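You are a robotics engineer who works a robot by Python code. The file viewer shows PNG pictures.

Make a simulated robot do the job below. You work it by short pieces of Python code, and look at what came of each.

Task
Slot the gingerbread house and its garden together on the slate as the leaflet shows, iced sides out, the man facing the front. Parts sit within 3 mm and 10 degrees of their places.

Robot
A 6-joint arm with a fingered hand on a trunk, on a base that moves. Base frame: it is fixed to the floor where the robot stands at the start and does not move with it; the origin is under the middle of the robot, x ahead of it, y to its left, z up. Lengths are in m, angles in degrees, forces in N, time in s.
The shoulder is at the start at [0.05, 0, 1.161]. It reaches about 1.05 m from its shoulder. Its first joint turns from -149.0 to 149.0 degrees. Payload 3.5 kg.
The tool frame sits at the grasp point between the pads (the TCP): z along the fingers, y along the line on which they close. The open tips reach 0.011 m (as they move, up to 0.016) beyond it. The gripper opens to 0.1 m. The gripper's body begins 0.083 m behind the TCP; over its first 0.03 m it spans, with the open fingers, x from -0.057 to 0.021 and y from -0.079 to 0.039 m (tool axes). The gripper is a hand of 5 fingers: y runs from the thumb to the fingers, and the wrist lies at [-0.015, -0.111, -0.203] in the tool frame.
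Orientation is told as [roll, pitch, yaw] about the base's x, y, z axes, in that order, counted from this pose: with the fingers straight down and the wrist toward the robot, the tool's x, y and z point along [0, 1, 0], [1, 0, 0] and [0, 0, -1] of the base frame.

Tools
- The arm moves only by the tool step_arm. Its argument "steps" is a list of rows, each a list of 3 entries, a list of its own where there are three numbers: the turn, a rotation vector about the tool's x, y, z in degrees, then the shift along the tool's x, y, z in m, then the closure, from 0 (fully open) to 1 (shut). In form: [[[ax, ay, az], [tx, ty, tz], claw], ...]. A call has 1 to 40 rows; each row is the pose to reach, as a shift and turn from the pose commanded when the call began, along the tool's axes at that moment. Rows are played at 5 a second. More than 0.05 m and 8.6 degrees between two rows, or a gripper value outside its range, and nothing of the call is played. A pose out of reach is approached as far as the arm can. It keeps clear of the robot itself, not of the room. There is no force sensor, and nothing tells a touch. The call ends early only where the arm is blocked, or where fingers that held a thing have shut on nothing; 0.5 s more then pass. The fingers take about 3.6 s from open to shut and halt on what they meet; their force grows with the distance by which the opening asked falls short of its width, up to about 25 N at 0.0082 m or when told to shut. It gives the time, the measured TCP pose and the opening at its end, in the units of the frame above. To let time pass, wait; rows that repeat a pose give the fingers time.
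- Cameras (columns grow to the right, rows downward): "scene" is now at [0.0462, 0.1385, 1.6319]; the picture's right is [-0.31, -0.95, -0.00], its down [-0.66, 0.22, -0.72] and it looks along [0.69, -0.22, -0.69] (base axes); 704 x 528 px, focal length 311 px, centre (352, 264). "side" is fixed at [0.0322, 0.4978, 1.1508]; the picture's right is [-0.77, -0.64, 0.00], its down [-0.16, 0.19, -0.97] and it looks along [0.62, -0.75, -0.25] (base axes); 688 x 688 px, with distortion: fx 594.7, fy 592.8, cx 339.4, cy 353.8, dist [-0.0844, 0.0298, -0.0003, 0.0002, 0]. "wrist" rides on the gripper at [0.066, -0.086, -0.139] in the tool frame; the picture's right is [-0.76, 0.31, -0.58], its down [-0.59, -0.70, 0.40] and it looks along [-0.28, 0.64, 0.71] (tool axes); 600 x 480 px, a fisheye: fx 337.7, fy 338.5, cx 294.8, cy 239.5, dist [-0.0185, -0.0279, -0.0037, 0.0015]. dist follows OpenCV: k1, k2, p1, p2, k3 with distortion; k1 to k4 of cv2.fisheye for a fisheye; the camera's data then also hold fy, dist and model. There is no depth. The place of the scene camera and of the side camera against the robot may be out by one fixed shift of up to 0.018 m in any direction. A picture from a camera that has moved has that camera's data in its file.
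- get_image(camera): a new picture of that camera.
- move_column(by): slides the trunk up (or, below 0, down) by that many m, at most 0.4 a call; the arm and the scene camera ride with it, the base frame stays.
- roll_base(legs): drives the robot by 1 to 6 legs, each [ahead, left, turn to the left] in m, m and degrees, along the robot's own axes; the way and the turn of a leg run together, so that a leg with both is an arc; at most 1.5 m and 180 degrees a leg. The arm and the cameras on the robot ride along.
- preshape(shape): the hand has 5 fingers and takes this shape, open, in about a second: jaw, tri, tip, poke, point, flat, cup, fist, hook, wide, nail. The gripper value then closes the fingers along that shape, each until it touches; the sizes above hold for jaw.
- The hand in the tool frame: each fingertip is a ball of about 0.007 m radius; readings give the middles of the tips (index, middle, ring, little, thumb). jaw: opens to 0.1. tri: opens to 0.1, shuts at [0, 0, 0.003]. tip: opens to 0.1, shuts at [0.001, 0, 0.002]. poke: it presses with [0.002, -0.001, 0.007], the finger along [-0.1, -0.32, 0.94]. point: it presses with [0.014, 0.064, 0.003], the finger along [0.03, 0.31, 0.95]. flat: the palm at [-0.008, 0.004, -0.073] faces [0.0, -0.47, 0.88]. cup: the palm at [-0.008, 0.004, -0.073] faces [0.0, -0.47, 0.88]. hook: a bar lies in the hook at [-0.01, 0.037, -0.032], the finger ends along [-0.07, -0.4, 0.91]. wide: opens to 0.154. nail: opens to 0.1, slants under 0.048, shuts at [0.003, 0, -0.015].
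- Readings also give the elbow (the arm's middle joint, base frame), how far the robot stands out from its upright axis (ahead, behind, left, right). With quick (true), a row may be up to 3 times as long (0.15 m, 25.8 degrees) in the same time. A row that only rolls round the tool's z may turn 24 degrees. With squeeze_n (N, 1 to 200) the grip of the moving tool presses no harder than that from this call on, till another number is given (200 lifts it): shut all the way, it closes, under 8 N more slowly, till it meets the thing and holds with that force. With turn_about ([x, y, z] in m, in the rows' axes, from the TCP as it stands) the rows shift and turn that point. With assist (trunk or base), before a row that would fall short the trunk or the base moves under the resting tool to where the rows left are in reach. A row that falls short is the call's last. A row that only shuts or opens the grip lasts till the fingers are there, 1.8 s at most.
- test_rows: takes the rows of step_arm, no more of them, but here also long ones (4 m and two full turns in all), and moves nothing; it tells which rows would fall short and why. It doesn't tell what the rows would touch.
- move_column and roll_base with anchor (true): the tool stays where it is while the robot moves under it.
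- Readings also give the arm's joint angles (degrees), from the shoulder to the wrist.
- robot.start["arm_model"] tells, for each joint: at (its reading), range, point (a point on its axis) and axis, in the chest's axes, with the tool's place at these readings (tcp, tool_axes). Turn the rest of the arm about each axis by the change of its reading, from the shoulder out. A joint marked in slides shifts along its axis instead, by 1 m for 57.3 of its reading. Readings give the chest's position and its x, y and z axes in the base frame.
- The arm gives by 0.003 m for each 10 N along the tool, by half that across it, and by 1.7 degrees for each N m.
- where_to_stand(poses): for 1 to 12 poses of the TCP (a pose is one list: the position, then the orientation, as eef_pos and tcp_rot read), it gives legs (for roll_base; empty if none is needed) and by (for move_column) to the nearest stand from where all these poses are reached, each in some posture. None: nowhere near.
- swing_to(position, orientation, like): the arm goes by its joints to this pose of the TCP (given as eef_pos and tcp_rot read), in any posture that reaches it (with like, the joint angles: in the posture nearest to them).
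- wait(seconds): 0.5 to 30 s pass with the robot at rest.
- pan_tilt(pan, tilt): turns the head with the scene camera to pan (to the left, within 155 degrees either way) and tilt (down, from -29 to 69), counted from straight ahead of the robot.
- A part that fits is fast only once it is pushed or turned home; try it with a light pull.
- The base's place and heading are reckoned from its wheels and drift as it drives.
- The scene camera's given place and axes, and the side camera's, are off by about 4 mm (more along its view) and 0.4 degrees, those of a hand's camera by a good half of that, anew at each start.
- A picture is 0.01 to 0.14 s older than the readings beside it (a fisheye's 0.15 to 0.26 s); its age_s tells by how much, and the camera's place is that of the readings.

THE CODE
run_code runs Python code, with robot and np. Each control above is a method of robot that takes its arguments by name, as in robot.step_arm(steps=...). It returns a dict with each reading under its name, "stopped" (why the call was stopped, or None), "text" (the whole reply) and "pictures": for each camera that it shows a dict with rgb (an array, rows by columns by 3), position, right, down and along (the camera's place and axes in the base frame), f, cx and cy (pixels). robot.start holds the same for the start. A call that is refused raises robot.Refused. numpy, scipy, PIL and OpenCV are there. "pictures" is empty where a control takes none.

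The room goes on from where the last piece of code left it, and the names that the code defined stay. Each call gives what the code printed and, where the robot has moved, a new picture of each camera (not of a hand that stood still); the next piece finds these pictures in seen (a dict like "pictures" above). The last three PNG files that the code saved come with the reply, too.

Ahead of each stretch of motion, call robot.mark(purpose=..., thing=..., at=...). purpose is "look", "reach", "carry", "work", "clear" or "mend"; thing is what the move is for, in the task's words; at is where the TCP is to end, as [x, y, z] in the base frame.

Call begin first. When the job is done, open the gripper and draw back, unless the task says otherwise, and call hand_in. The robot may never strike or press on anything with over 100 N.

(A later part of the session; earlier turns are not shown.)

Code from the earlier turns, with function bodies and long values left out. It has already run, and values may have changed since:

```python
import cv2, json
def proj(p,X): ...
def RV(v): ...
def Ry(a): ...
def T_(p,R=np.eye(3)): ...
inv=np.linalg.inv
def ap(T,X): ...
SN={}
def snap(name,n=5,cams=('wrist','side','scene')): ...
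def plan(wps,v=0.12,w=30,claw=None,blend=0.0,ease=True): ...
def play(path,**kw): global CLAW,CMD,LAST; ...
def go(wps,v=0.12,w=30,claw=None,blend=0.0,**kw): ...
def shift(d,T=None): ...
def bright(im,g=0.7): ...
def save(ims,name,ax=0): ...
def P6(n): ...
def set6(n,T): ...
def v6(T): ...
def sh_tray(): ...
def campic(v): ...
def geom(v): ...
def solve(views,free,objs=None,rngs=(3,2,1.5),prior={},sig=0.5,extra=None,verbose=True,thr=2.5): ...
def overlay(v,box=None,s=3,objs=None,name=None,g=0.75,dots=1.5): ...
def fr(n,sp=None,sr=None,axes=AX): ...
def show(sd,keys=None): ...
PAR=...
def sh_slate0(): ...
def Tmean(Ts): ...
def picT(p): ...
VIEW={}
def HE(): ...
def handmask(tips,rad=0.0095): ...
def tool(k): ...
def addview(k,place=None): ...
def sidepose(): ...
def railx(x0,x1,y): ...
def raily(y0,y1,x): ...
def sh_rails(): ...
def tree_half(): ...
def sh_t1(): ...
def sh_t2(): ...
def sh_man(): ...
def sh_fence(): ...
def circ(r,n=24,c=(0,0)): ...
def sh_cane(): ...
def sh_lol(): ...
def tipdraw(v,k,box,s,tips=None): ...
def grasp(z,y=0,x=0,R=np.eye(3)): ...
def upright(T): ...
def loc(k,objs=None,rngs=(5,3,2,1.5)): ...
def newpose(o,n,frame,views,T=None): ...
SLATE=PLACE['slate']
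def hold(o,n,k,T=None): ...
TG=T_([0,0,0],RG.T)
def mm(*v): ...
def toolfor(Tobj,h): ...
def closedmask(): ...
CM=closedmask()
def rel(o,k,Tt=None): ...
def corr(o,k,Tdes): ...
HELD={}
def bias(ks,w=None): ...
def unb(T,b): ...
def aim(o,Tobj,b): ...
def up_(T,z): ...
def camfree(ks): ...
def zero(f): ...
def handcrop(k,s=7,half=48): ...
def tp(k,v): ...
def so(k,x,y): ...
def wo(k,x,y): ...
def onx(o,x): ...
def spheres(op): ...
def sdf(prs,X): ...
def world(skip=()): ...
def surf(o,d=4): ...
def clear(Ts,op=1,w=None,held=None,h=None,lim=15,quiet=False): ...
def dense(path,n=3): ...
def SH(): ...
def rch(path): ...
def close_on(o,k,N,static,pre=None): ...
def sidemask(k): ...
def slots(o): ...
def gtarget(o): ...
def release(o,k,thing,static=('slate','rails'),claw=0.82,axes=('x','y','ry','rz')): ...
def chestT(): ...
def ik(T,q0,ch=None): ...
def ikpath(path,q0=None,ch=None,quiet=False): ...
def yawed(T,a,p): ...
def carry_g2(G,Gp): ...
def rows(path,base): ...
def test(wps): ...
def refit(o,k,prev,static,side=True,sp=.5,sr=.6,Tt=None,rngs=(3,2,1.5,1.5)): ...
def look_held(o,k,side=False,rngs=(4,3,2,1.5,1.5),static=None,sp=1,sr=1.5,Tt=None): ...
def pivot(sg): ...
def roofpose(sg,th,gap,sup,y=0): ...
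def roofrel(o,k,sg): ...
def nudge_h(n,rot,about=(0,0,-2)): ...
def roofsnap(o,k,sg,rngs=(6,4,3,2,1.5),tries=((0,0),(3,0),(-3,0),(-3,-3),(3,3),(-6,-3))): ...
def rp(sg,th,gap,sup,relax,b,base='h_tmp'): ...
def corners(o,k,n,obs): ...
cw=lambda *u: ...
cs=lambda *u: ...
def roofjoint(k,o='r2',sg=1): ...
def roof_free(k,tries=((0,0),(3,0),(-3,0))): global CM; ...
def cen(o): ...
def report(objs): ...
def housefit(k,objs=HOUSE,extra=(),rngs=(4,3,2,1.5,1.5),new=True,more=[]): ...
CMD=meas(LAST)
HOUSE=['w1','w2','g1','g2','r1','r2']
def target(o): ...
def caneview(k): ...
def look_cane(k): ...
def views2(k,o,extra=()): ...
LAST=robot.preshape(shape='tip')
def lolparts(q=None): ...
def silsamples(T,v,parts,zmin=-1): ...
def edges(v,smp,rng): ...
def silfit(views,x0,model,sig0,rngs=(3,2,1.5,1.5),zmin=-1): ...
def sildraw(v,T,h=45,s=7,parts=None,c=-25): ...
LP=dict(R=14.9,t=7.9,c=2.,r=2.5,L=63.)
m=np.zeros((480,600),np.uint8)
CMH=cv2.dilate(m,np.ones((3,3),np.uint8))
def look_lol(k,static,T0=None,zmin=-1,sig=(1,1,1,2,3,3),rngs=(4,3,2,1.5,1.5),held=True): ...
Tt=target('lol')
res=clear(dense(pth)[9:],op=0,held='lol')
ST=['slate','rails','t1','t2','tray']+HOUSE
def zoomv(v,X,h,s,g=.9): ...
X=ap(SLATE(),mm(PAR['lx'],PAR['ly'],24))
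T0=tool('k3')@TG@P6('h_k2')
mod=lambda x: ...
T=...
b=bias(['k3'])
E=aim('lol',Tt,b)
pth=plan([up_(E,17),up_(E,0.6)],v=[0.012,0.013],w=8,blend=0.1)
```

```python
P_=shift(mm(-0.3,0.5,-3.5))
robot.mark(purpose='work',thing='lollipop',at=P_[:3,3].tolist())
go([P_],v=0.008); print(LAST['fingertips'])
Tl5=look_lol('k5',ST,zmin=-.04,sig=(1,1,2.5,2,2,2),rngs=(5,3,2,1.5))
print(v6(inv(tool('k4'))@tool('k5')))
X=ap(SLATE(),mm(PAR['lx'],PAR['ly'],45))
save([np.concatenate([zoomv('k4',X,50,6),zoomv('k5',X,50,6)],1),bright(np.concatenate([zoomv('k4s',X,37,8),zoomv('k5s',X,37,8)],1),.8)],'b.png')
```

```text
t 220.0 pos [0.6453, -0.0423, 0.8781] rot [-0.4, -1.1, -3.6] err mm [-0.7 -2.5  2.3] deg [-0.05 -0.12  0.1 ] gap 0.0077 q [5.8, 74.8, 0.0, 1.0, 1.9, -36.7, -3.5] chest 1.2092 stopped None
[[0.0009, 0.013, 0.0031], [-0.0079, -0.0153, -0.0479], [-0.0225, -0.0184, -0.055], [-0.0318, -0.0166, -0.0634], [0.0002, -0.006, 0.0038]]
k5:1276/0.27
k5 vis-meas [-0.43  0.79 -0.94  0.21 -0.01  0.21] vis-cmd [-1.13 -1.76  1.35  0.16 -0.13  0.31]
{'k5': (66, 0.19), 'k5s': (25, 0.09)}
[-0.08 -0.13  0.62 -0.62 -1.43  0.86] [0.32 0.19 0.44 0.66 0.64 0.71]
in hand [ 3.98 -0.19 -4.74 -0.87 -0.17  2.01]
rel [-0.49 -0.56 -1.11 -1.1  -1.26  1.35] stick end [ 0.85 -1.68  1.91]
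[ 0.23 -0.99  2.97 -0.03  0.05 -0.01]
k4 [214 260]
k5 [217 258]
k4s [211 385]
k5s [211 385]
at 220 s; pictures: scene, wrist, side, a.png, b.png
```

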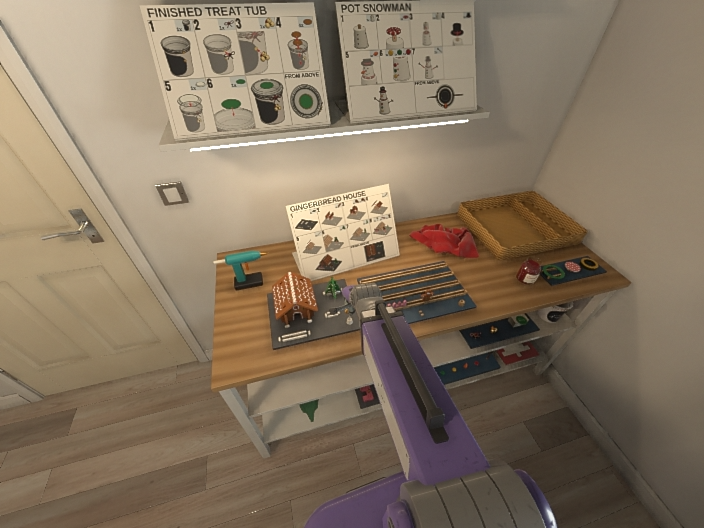

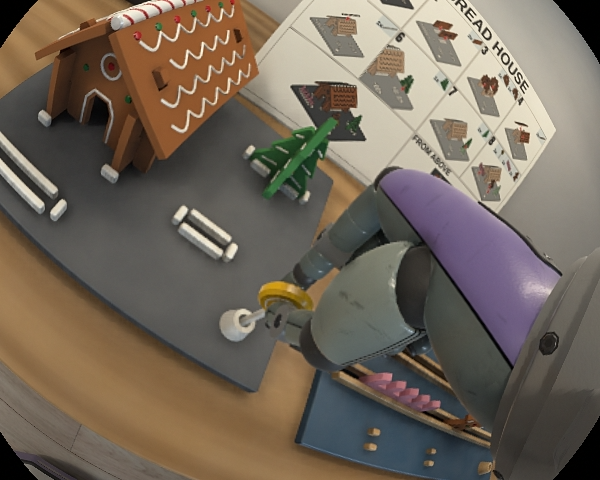

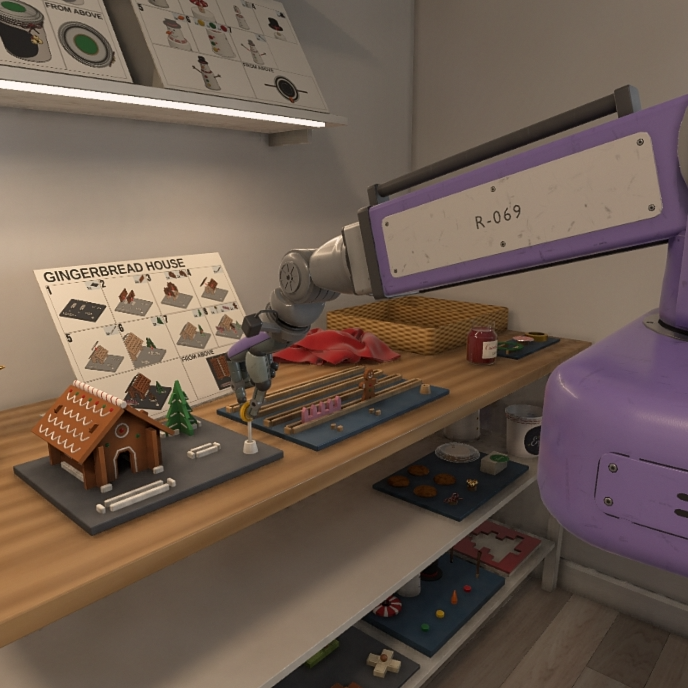

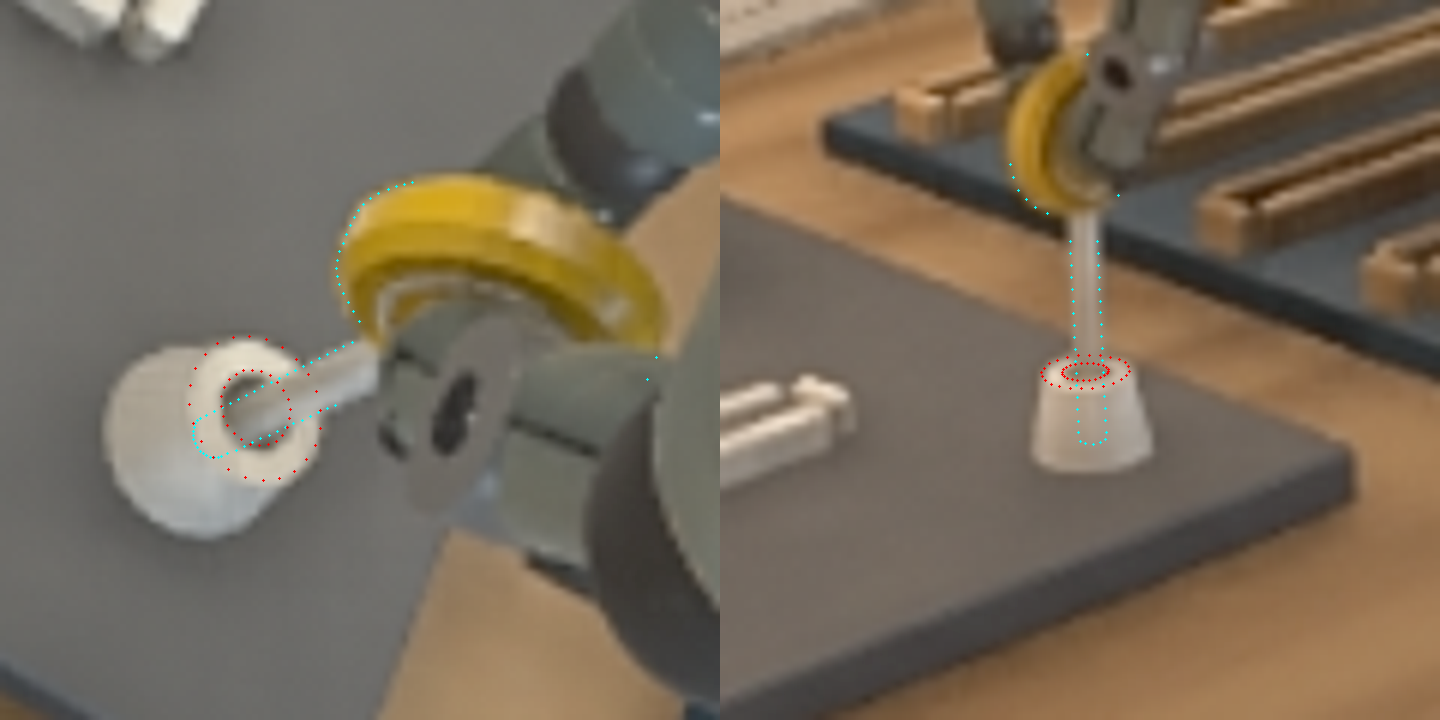

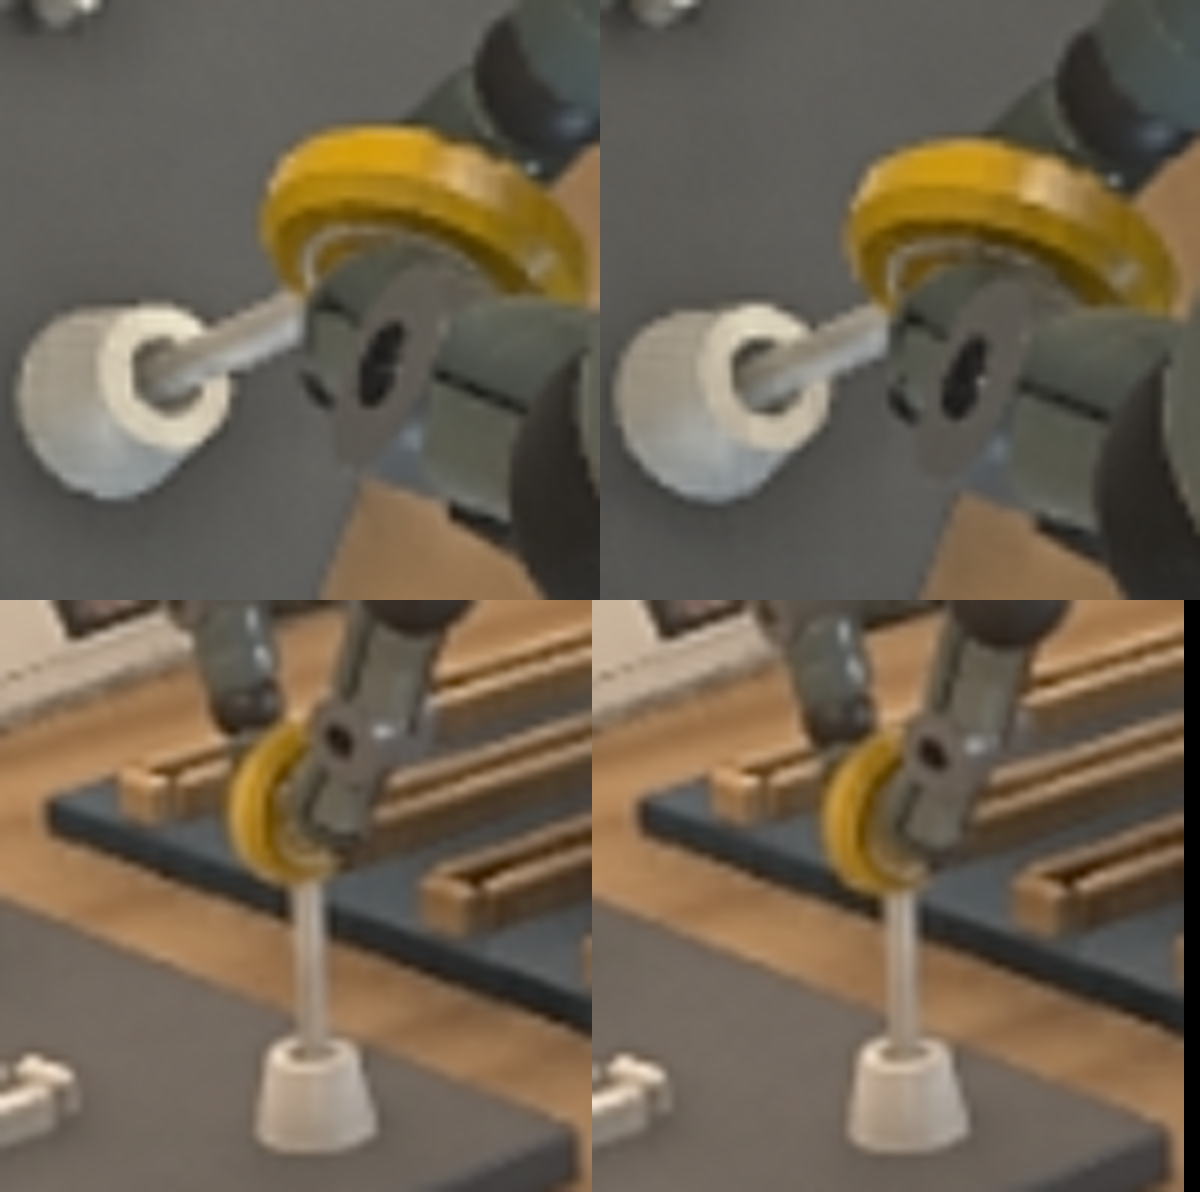

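```python
P_=shift(mm(0.6,0.3,-3.0))
robot.mark(purpose='work',thing='lollipop',at=P_[:3,3].tolist())
go([P_],v=0.008); print(LAST['fingertips'])
Tl6=look_lol('k6',ST,zmin=-.04,sig=(1,1,2.5,2,2,2),rngs=(5,3,2,1.5))
print(v6(inv(tool('k5'))@tool('k6')))
save([np.concatenate([zoomv('k5',X,50,6),zoomv('k6',X,50,6)],1),bright(np.concatenate([zoomv('k5s',X,37,8),zoomv('k6s',X,37,8)],1),.8)],'b.png')
```

```text
t 220.8 pos [0.6448, -0.0418, 0.8744] rot [-0.4, -1.1, -3.6] err mm [-1.8 -2.3  1.6] deg [-0.05 -0.12  0.1 ] gap 0.0076 q [5.8, 74.4, 0.0, 1.0, 1.9, -36.4, -3.5] chest 1.2091 stopped None
[[0.0009, 0.013, 0.0031], [-0.0079, -0.0153, -0.0479], [-0.0225, -0.0184, -0.055], [-0.0318, -0.0166, -0.0634], [0.0002, -0.006, 0.0038]]
k6:1275/0.28
k6 vis-meas [ 0.15  0.45  1.07  0.2  -0.07  0.2 ] vis-cmd [-1.65 -1.9   2.67  0.15 -0.19  0.29]
{'k6': (64, 0.2), 'k6s': (24, 0.14)}
[ 0.04 -0.23  1.56  0.35  0.09 -0.33] [0.3  0.18 0.44 0.68 0.66 0.75]
in hand [ 4.03 -0.4  -3.17 -0.52 -0.08  1.68]
rel [-0.41 -0.6  -1.23 -0.75 -1.23  1.  ] stick end [ 0.89 -1.37  1.79]
[ 0.17  0.04  1.69 -0.06 -0.01  0.01]
k5 [217 258]
k6 [219 257]
k5s [211 385]
k6s [211 385]
at 221 s; pictures: scene, wrist, side, a.png, b.png
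```

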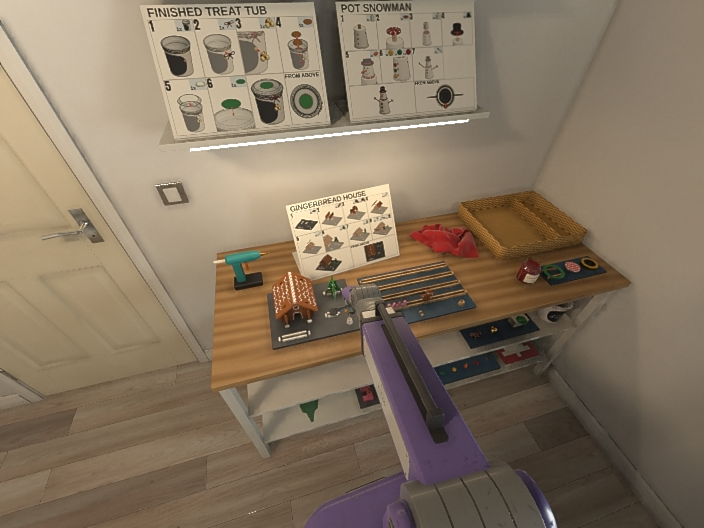

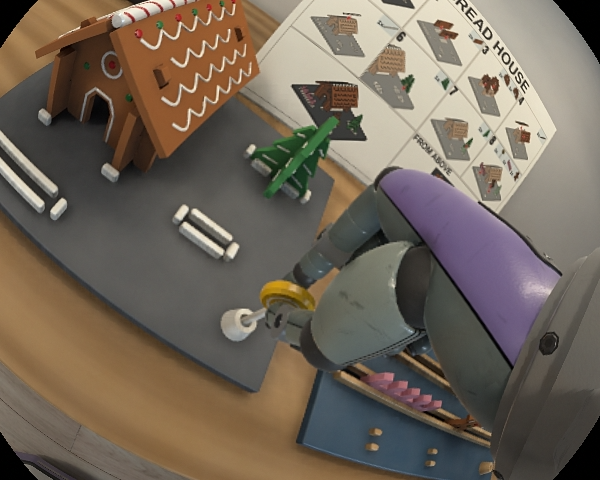

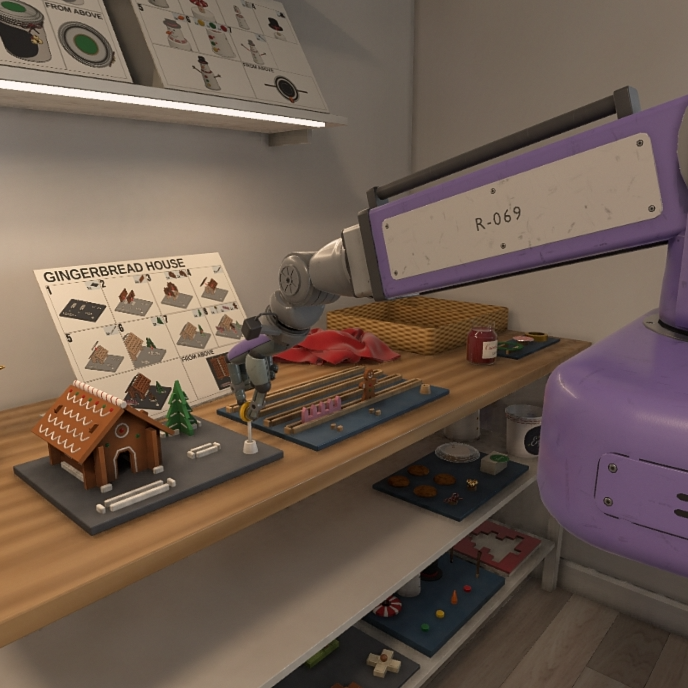

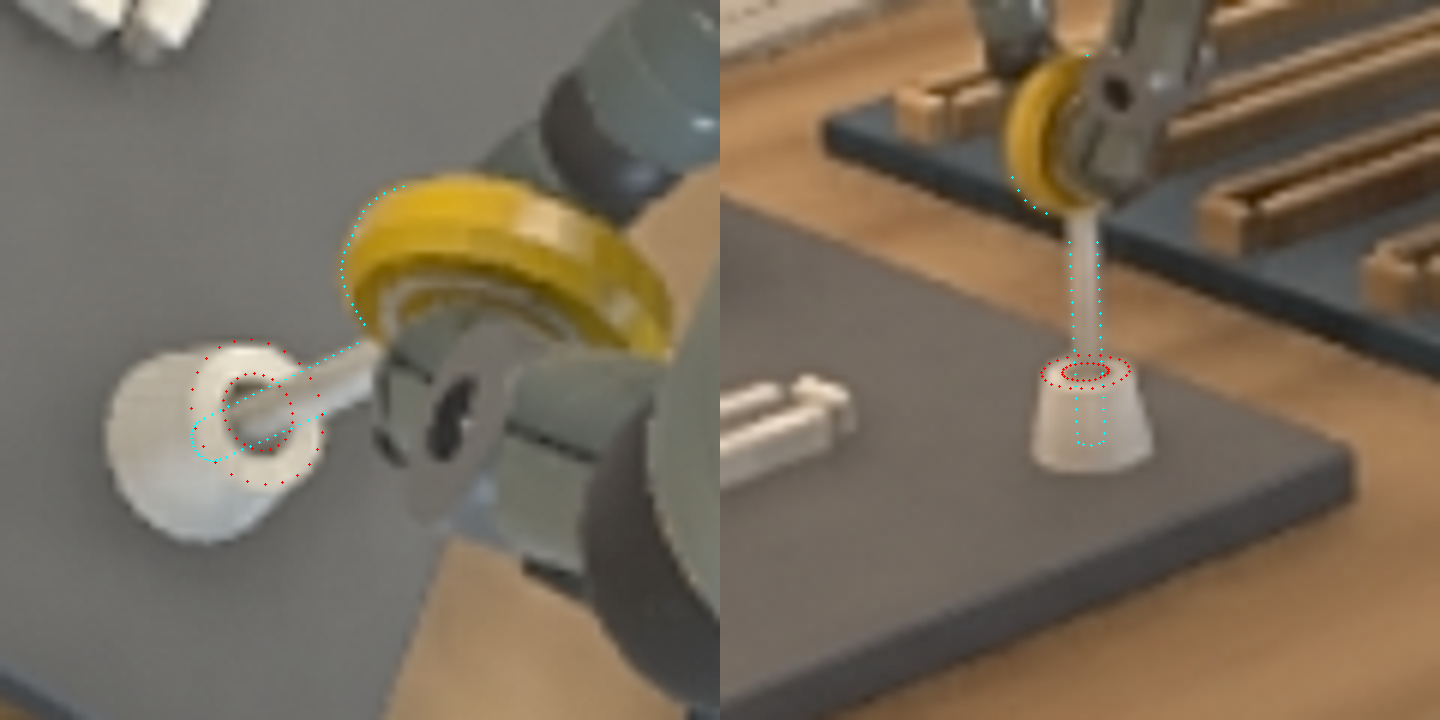

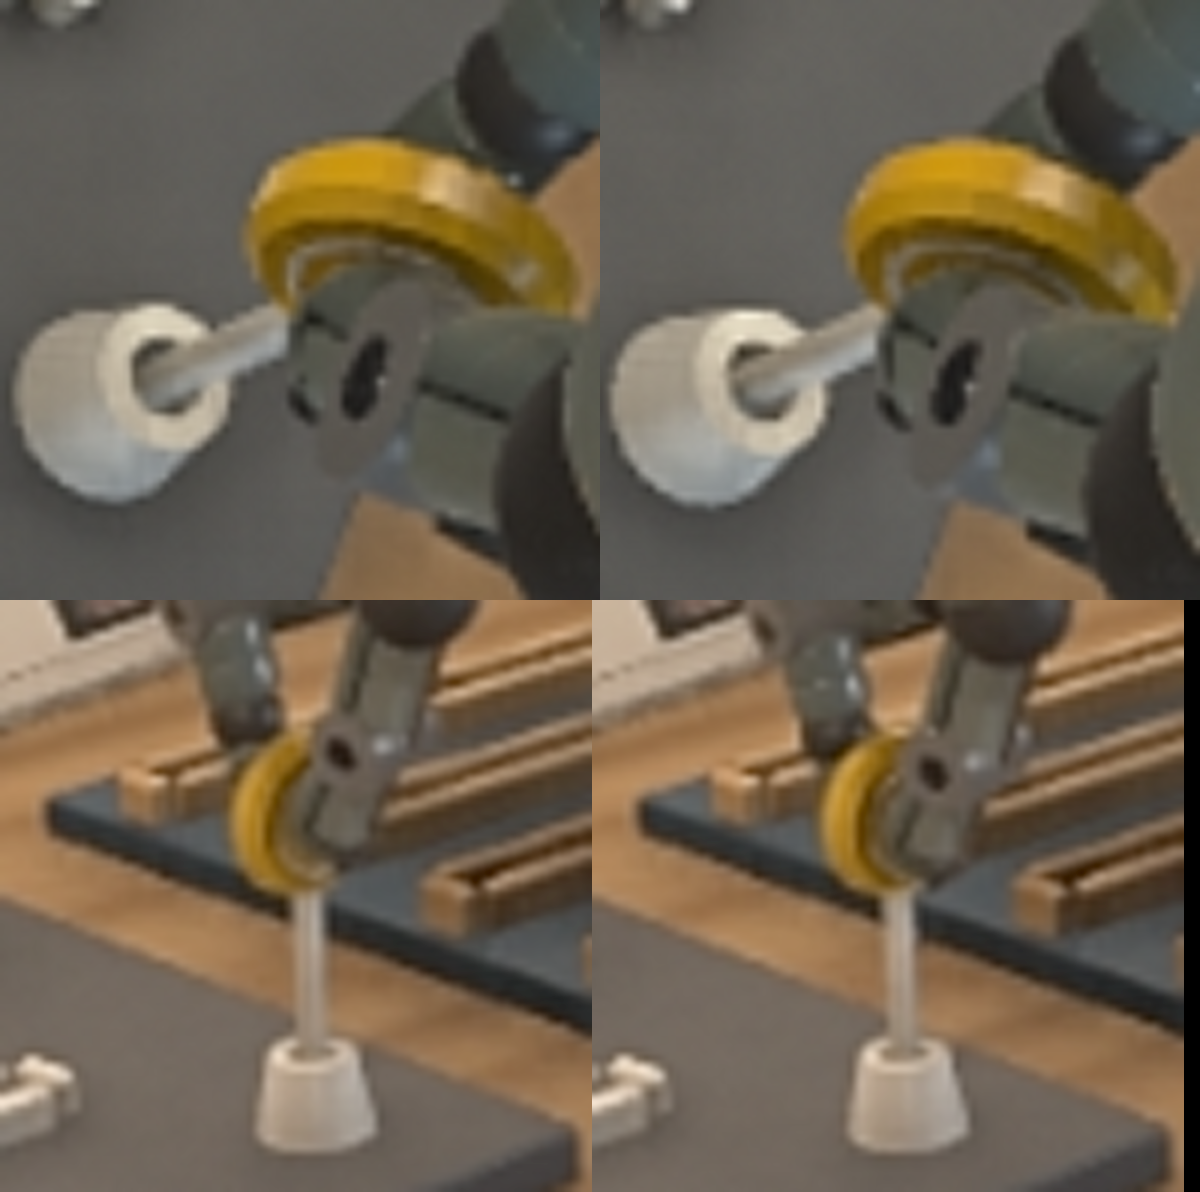

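```python
P_=shift(mm(0.2,0.3,4.5))
robot.mark(purpose='work',thing='lollipop',at=P_[:3,3].tolist())
go([P_],v=0.008); print(LAST['fingertips'])
Tl7=look_lol('k7',ST,zmin=-.04,sig=(1,1,2.5,2,2,2),rngs=(5,3,2,1.5))
print(v6(inv(tool('k6'))@tool('k7')))
save([np.concatenate([zoomv('k6',X,50,6),zoomv('k7',X,50,6)],1),bright(np.concatenate([zoomv('k6s',X,37,8),zoomv('k7s',X,37,8)],1),.8)],'b.png')
```

```text
t 221.9 pos [0.6453, -0.0419, 0.8767] rot [-0.4, -0.9, -3.6] err mm [-1.5 -2.7 -0.6] deg [-0.03  0.08  0.1 ] gap 0.0078 q [5.8, 74.8, 0.0, 1.0, 1.9, -36.8, -3.5] chest 1.2091 stopped None
[[0.0009, 0.013, 0.0031], [-0.0079, -0.0153, -0.0479], [-0.0225, -0.0184, -0.055], [-0.0318, -0.0166, -0.0634], [0.0002, -0.006, 0.0038]]
k7:1273/0.27
k7 vis-meas [ 0.43  0.56 -1.15  0.17 -0.19  0.2 ] vis-cmd [-1.07 -2.19 -1.76  0.14 -0.1   0.3 ]
{'k7': (61, 0.17), 'k7s': (24, 0.09)}
[-0.34  0.27  1.81 -1.23 -1.37  2.04] [0.36 0.22 0.52 0.84 0.78 0.83]
in hand [ 3.68 -0.12 -1.37 -1.77 -1.4   3.75]
rel [-0.02 -0.26  0.64 -2.06 -2.46  3.08] stick end [ 2.67 -2.28  3.73]
[ 0.06  0.78 -0.06  0.08 -0.02 -0.01]
k6 [219 257]
k7 [219 258]
k6s [211 385]
k7s [211 385]
at 222 s; pictures: scene, wrist, side, a.png, b.png
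```

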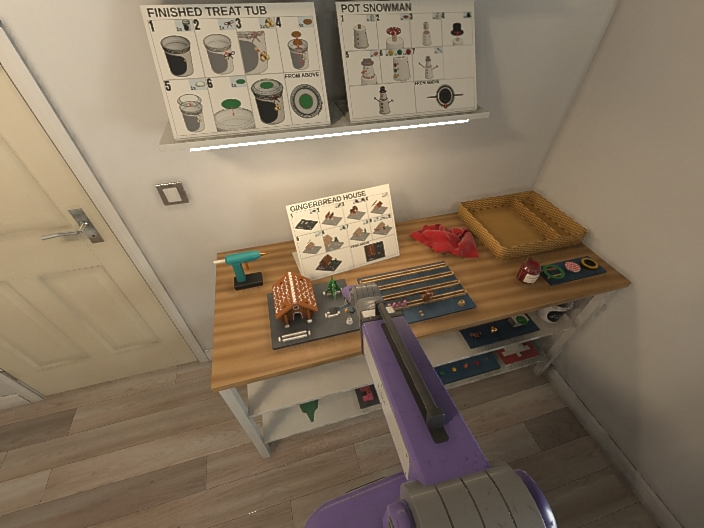

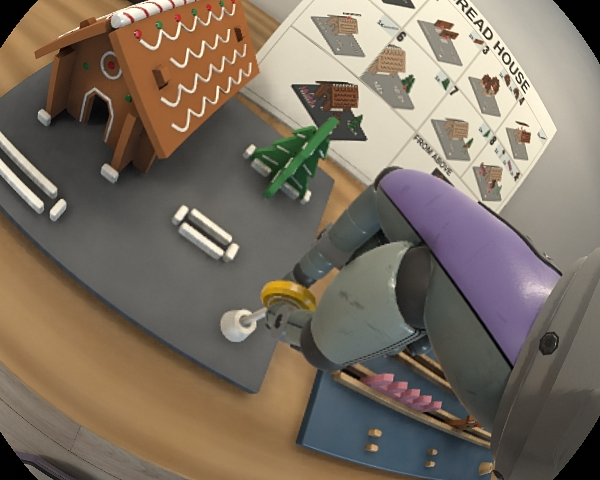

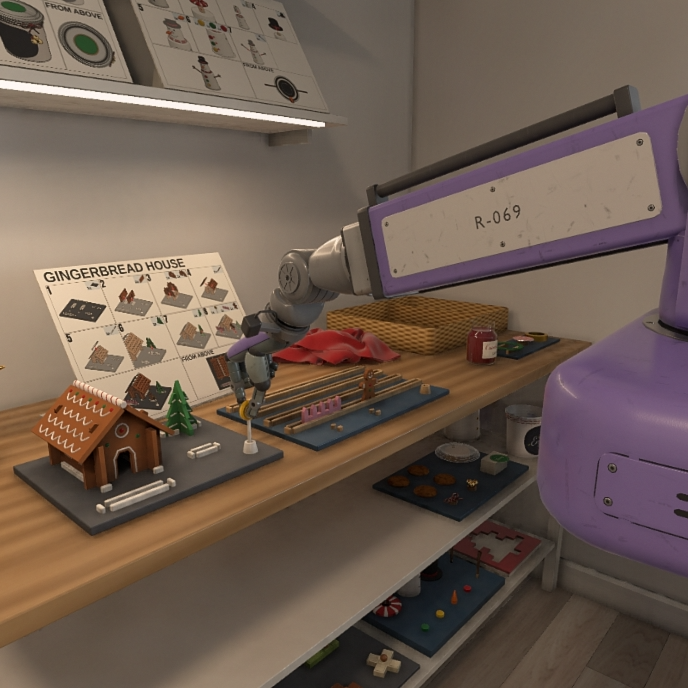

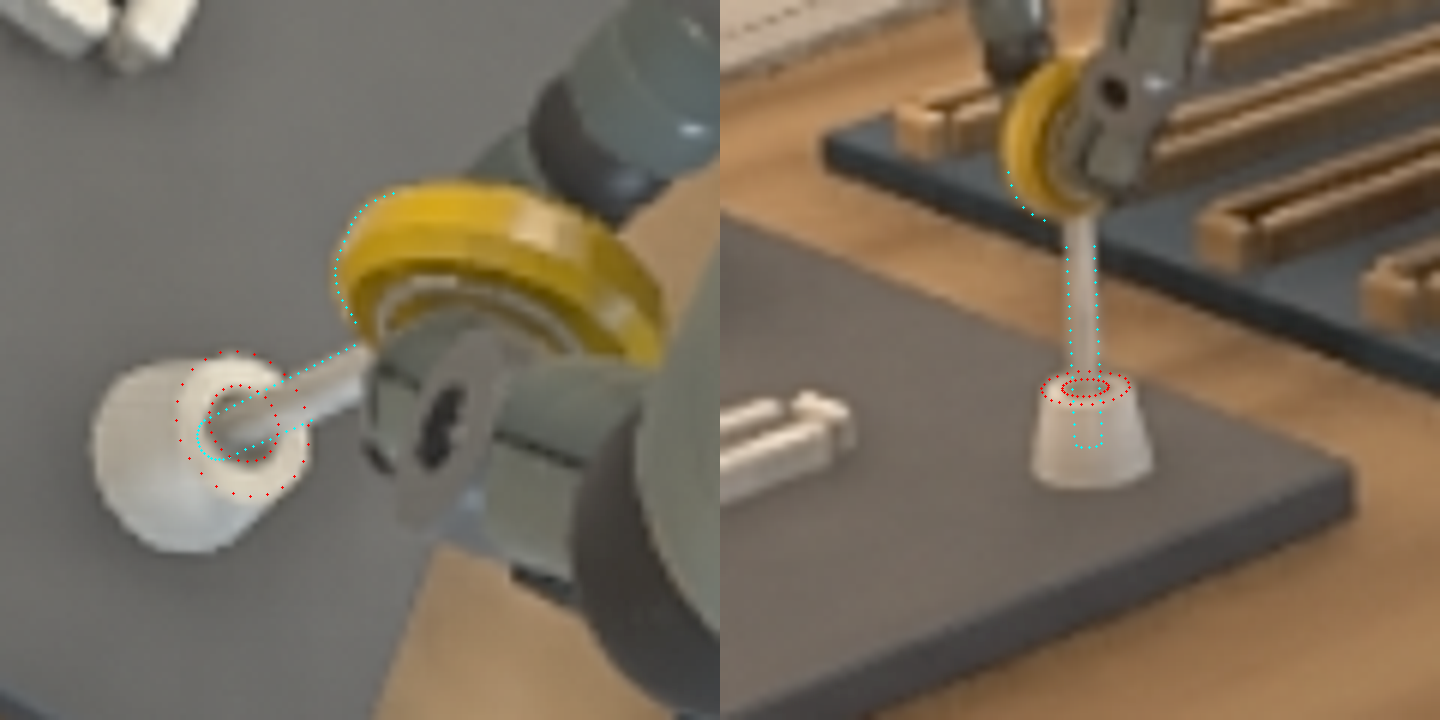

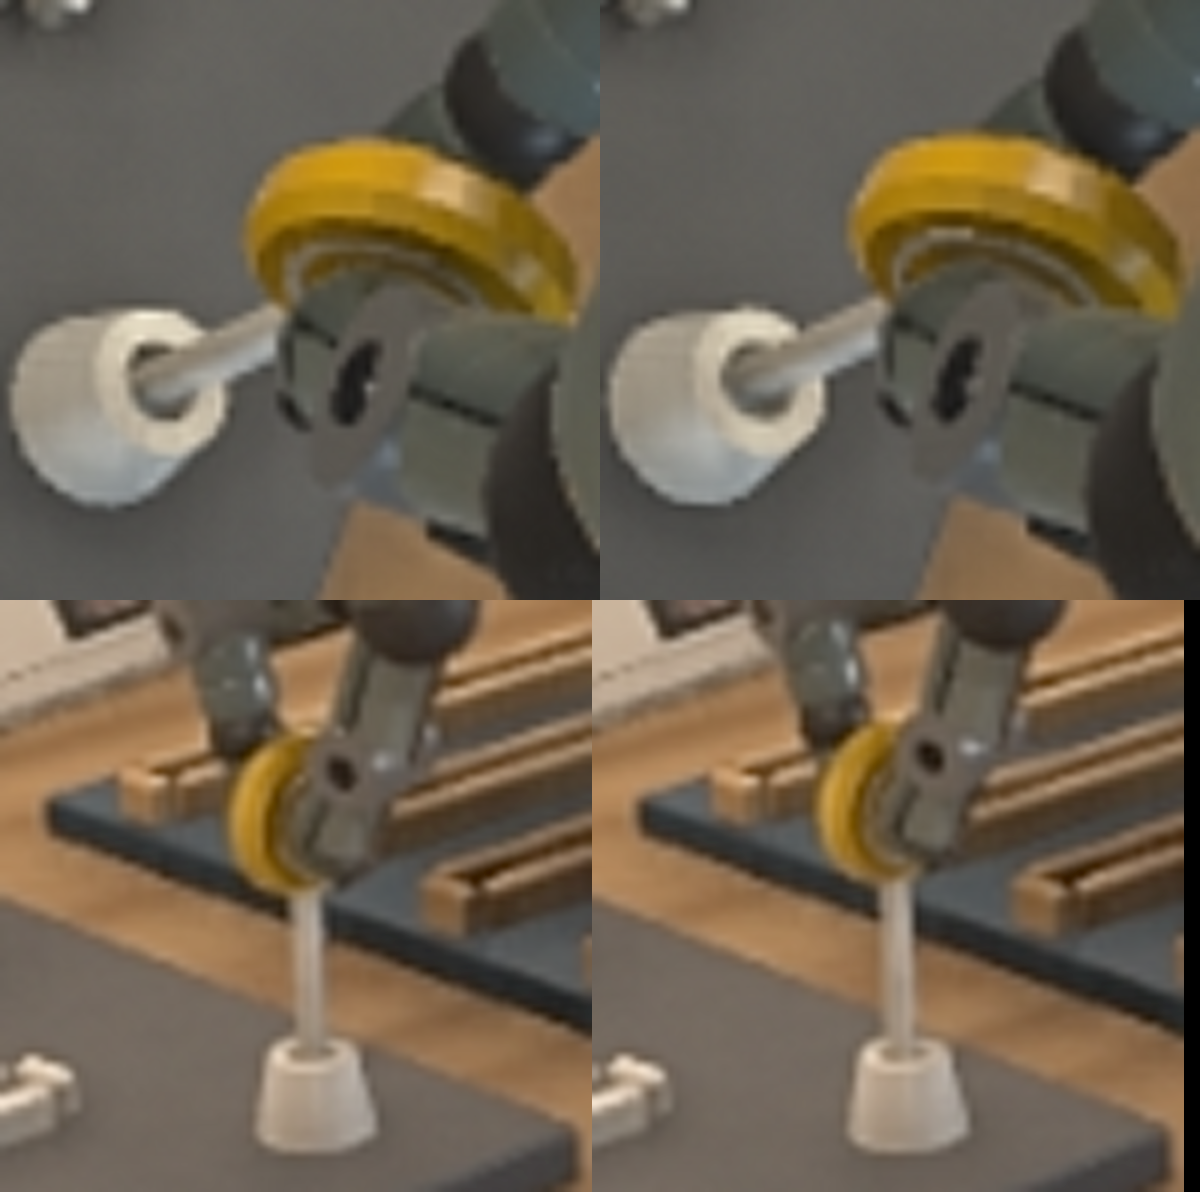

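```python
HELD['lol']='h_k6'
Tl8=look_lol('k8',ST,zmin=-.04,sig=(1,1,2.5,2,2,2),rngs=(5,3,2,1.5))
print(v6(inv(tool('k6'))@tool('k8')))
save([np.concatenate([zoomv('k7',X,50,6),zoomv('k8',X,50,6)],1),bright(np.concatenate([zoomv('k7s',X,37,8),zoomv('k8s',X,37,8)],1),.8)],'b.png')
for k in ['k4','k5','k6','k7','k8']:
    T0=target('lol'); mod=lambda x:(T0@T_(np.array(x[:3])/1000,RV(np.array(x[3:]))),lolparts())
    print(k,SN[k]['wrist'].get('age_s'),SN[k]['side'].get('age_s'),(SN[k]['cmd'][2,3]*1000).round(1),(SN[k]['meas'][2,3]*1000).round(1),(tool(k)[2,3]*1000).round(1)); silfit([k+'s'],np.zeros(6),mod,np.array([.5,.5,3,1,1,1]),zmin=-.04)
```

```text
k8:1271/0.27
k8 vis-meas [ 0.43  0.55 -1.16  0.17 -0.19  0.2 ] vis-cmd [-1.07 -2.2  -1.76  0.14 -0.11  0.3 ]
{'k8': (62, 0.17), 'k8s': (24, 0.11)}
[-0.34  0.25  1.76 -0.98 -1.12  1.92] [0.35 0.22 0.53 0.77 0.73 0.81]
in hand [ 3.67 -0.14 -1.42 -1.52 -1.17  3.62]
rel [-0.03 -0.3   0.59 -1.81 -2.23  2.96] stick end [ 2.4  -2.06  3.66]
[ 0.05  0.77 -0.05  0.08 -0.02 -0.01]
k7 [219 258]
k8 [219 258]
k7s [211 385]
k8s [211 385]
k4 0.216 0.041 879.3 879.5 880.1
{'k4s': (26, 0.12)}
[-0.22 -0.3   1.04 -0.72  0.31  0.07] [0.48 0.42 0.51 0.85 0.95 0.97]
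k5 0.184 0.042 875.8 878.1 877.2
{'k5s': (26, 0.11)}
[-0.38 -0.52 -0.98 -0.02  0.05  0.07] [0.6  0.52 0.5  0.71 0.85 0.96]
k6 0.185 0.043 872.8 874.4 875.5
{'k6s': (25, 0.11)}
[-0.26 -0.35 -1.12  0.02 -0.04 -0.02] [0.51 0.45 0.49 0.74 0.86 0.98]
k7 0.186 0.044 877.3 876.7 875.5
{'k7s': (24, 0.08)}
[-0.08 -0.11  0.99  0.05 -0.05 -0.04] [0.44 0.38 0.55 0.75 0.86 0.98]
k8 0.186 0.044 877.3 876.7 875.5
{'k8s': (24, 0.08)}
[-0.08 -0.1   0.97  0.03 -0.03 -0.04] [0.43 0.38 0.55 0.75 0.86 0.98]
at 222 s; pictures: a.png, b.png
```

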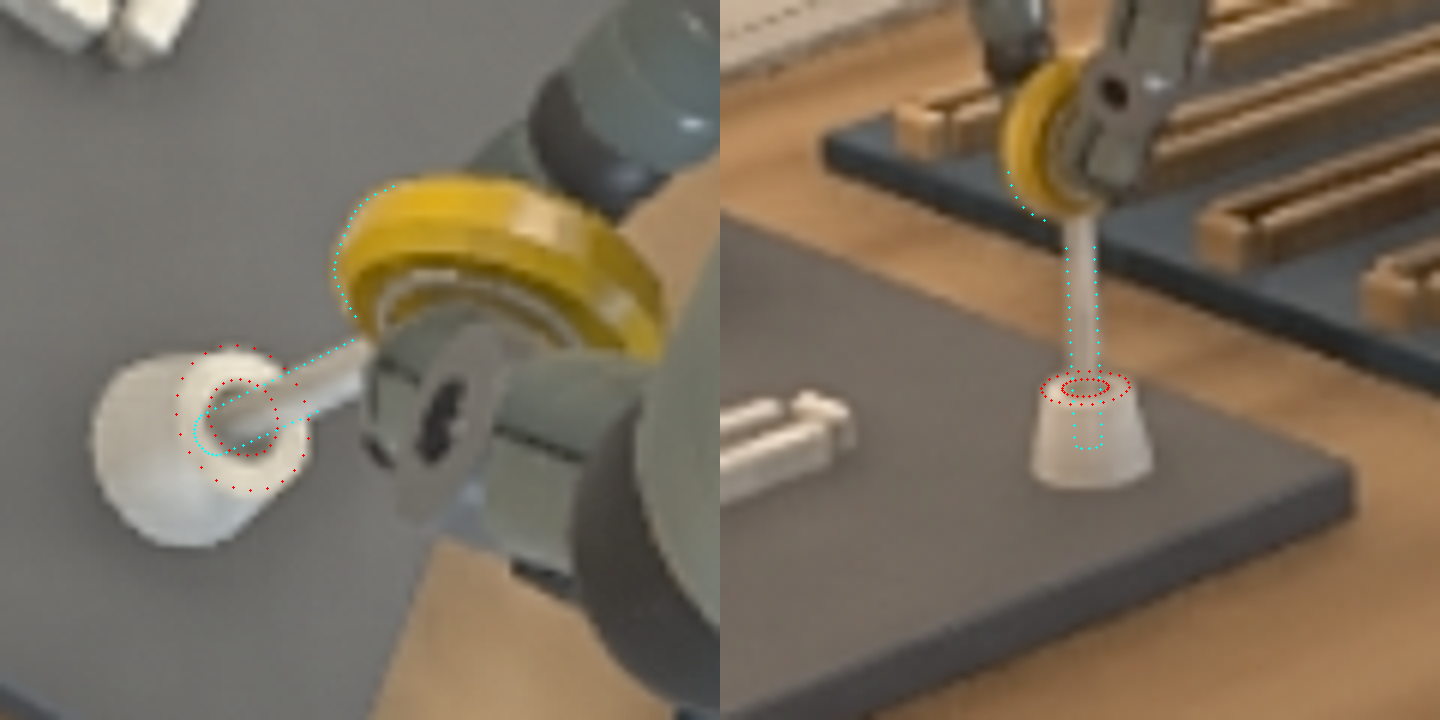

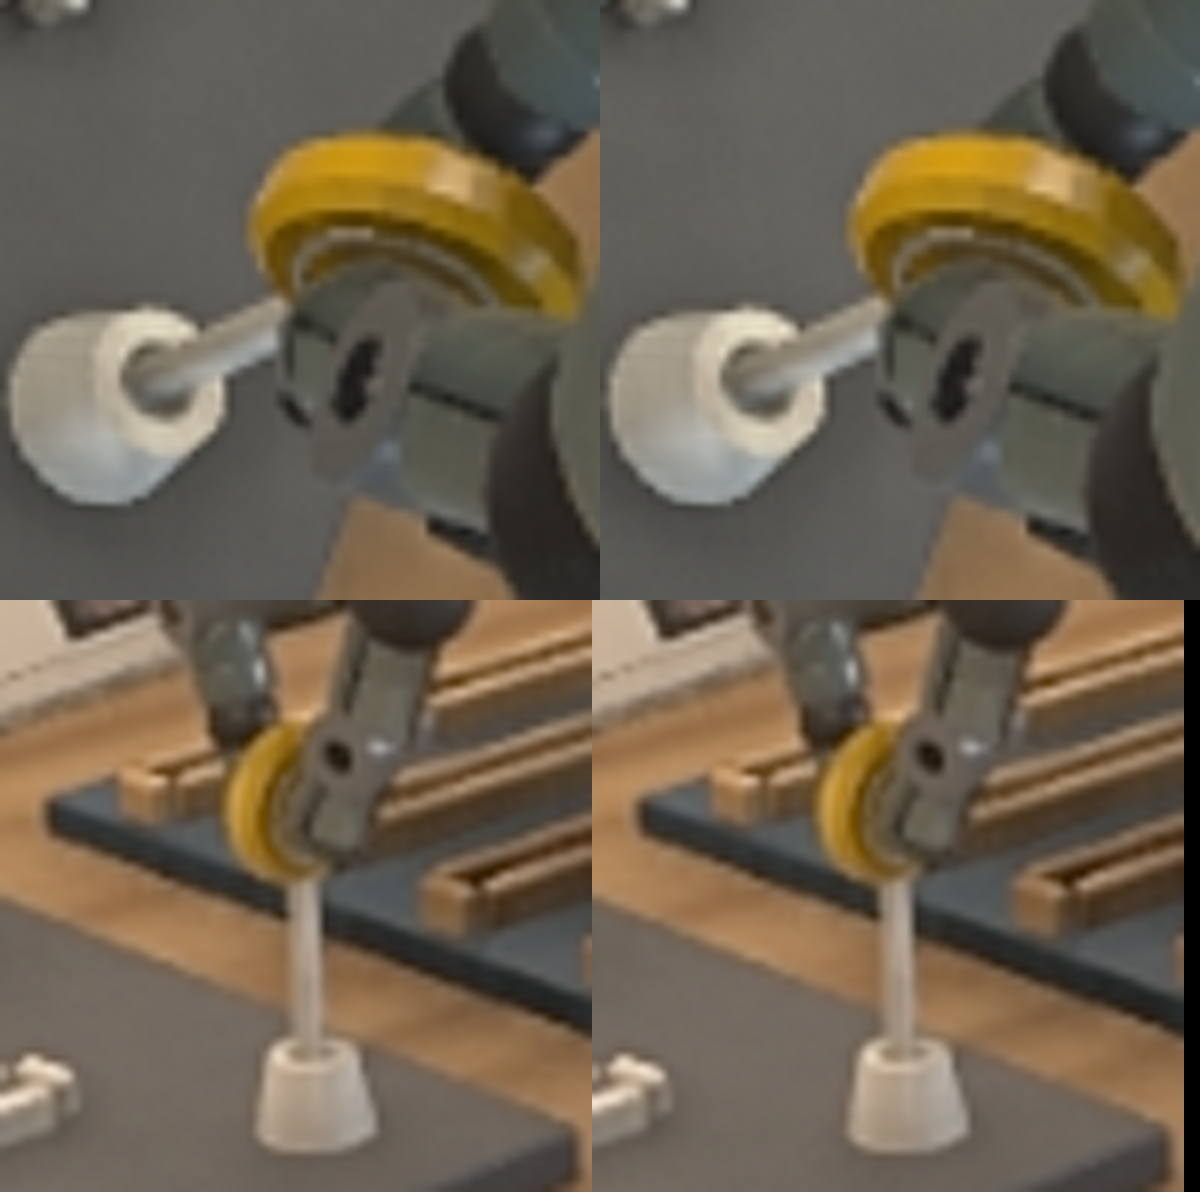

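```python
P_=shift(mm(0,0,-6.8))
robot.mark(purpose='work',thing='lollipop',at=P_[:3,3].tolist())
go([P_],v=0.006,squeeze_n=12); print(LAST['fingertips'])
HELD['lol']='h_k6'
Tl9=look_lol('k9',ST,zmin=-.04,sig=(1,1,2.5,2,2,2),rngs=(5,3,2,1.5))
save([np.concatenate([zoomv('k6',X,50,6),zoomv('k9',X,50,6)],1),bright(np.concatenate([zoomv('k6s',X,37,8),zoomv('k9s',X,37,8)],1),.8)],'b.png')
def sidelol(k):
    T0=target('lol'); mod=lambda x:(T0@T_(np.array(x[:3])/1000,RV(np.array(x[3:]))),lolparts())
    print(k,(SN[k]['cmd'][2,3]*1000).round(1),(SN[k]['meas'][2,3]*1000).round(1),(tool(k)[2,3]*1000).round(1)); return silfit([k+'s'],np.zeros(6),mod,np.array([.5,.5,3,1,1,1]),zmin=-.04)
x=sidelol('k9')
```

```text
t 223.6 pos [0.6456, -0.0416, 0.8746] rot [-0.3, -1.2, -3.6] err mm [-1.2 -2.4  4.1] deg [ 0.05 -0.22  0.1 ] gap 0.0042 q [5.8, 74.4, 0.0, 1.1, 1.9, -36.2, -3.5] chest 1.2088 stopped None
[[0.0017, 0.012, 0.0034], [-0.0083, -0.0157, -0.0479], [-0.0225, -0.0184, -0.055], [-0.0318, -0.0166, -0.0634], [0.001, -0.0053, 0.0017]]
k9:1269/0.28
k9 vis-meas [ 0.47  0.09 -0.99  0.09 -0.    0.19] vis-cmd [-0.73 -2.36  3.11  0.14 -0.22  0.29]
{'k9': (64, 0.23), 'k9s': (25, 0.11)}
[-0.29  0.89  2.42 -1.05 -0.16  2.04] [0.32 0.19 0.46 0.67 0.64 0.81]
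in hand [ 3.7   0.51 -0.77 -1.57 -0.2   3.72]
rel [ 0.35  0.21 -0.69 -1.86 -1.38  3.04] stick end [ 1.9  -1.66  2.36]
k6 [219 257]
k9 [220 258]
k6s [211 385]
k9s [211 385]
k9 870.5 874.6 873.6
{'k9s': (26, 0.1)}
[-0.02 -0.02 -1.06  0.22 -0.18 -0.12] [0.42 0.37 0.39 0.75 0.86 0.99]
at 224 s; pictures: scene, wrist, side, a.png, b.png
```

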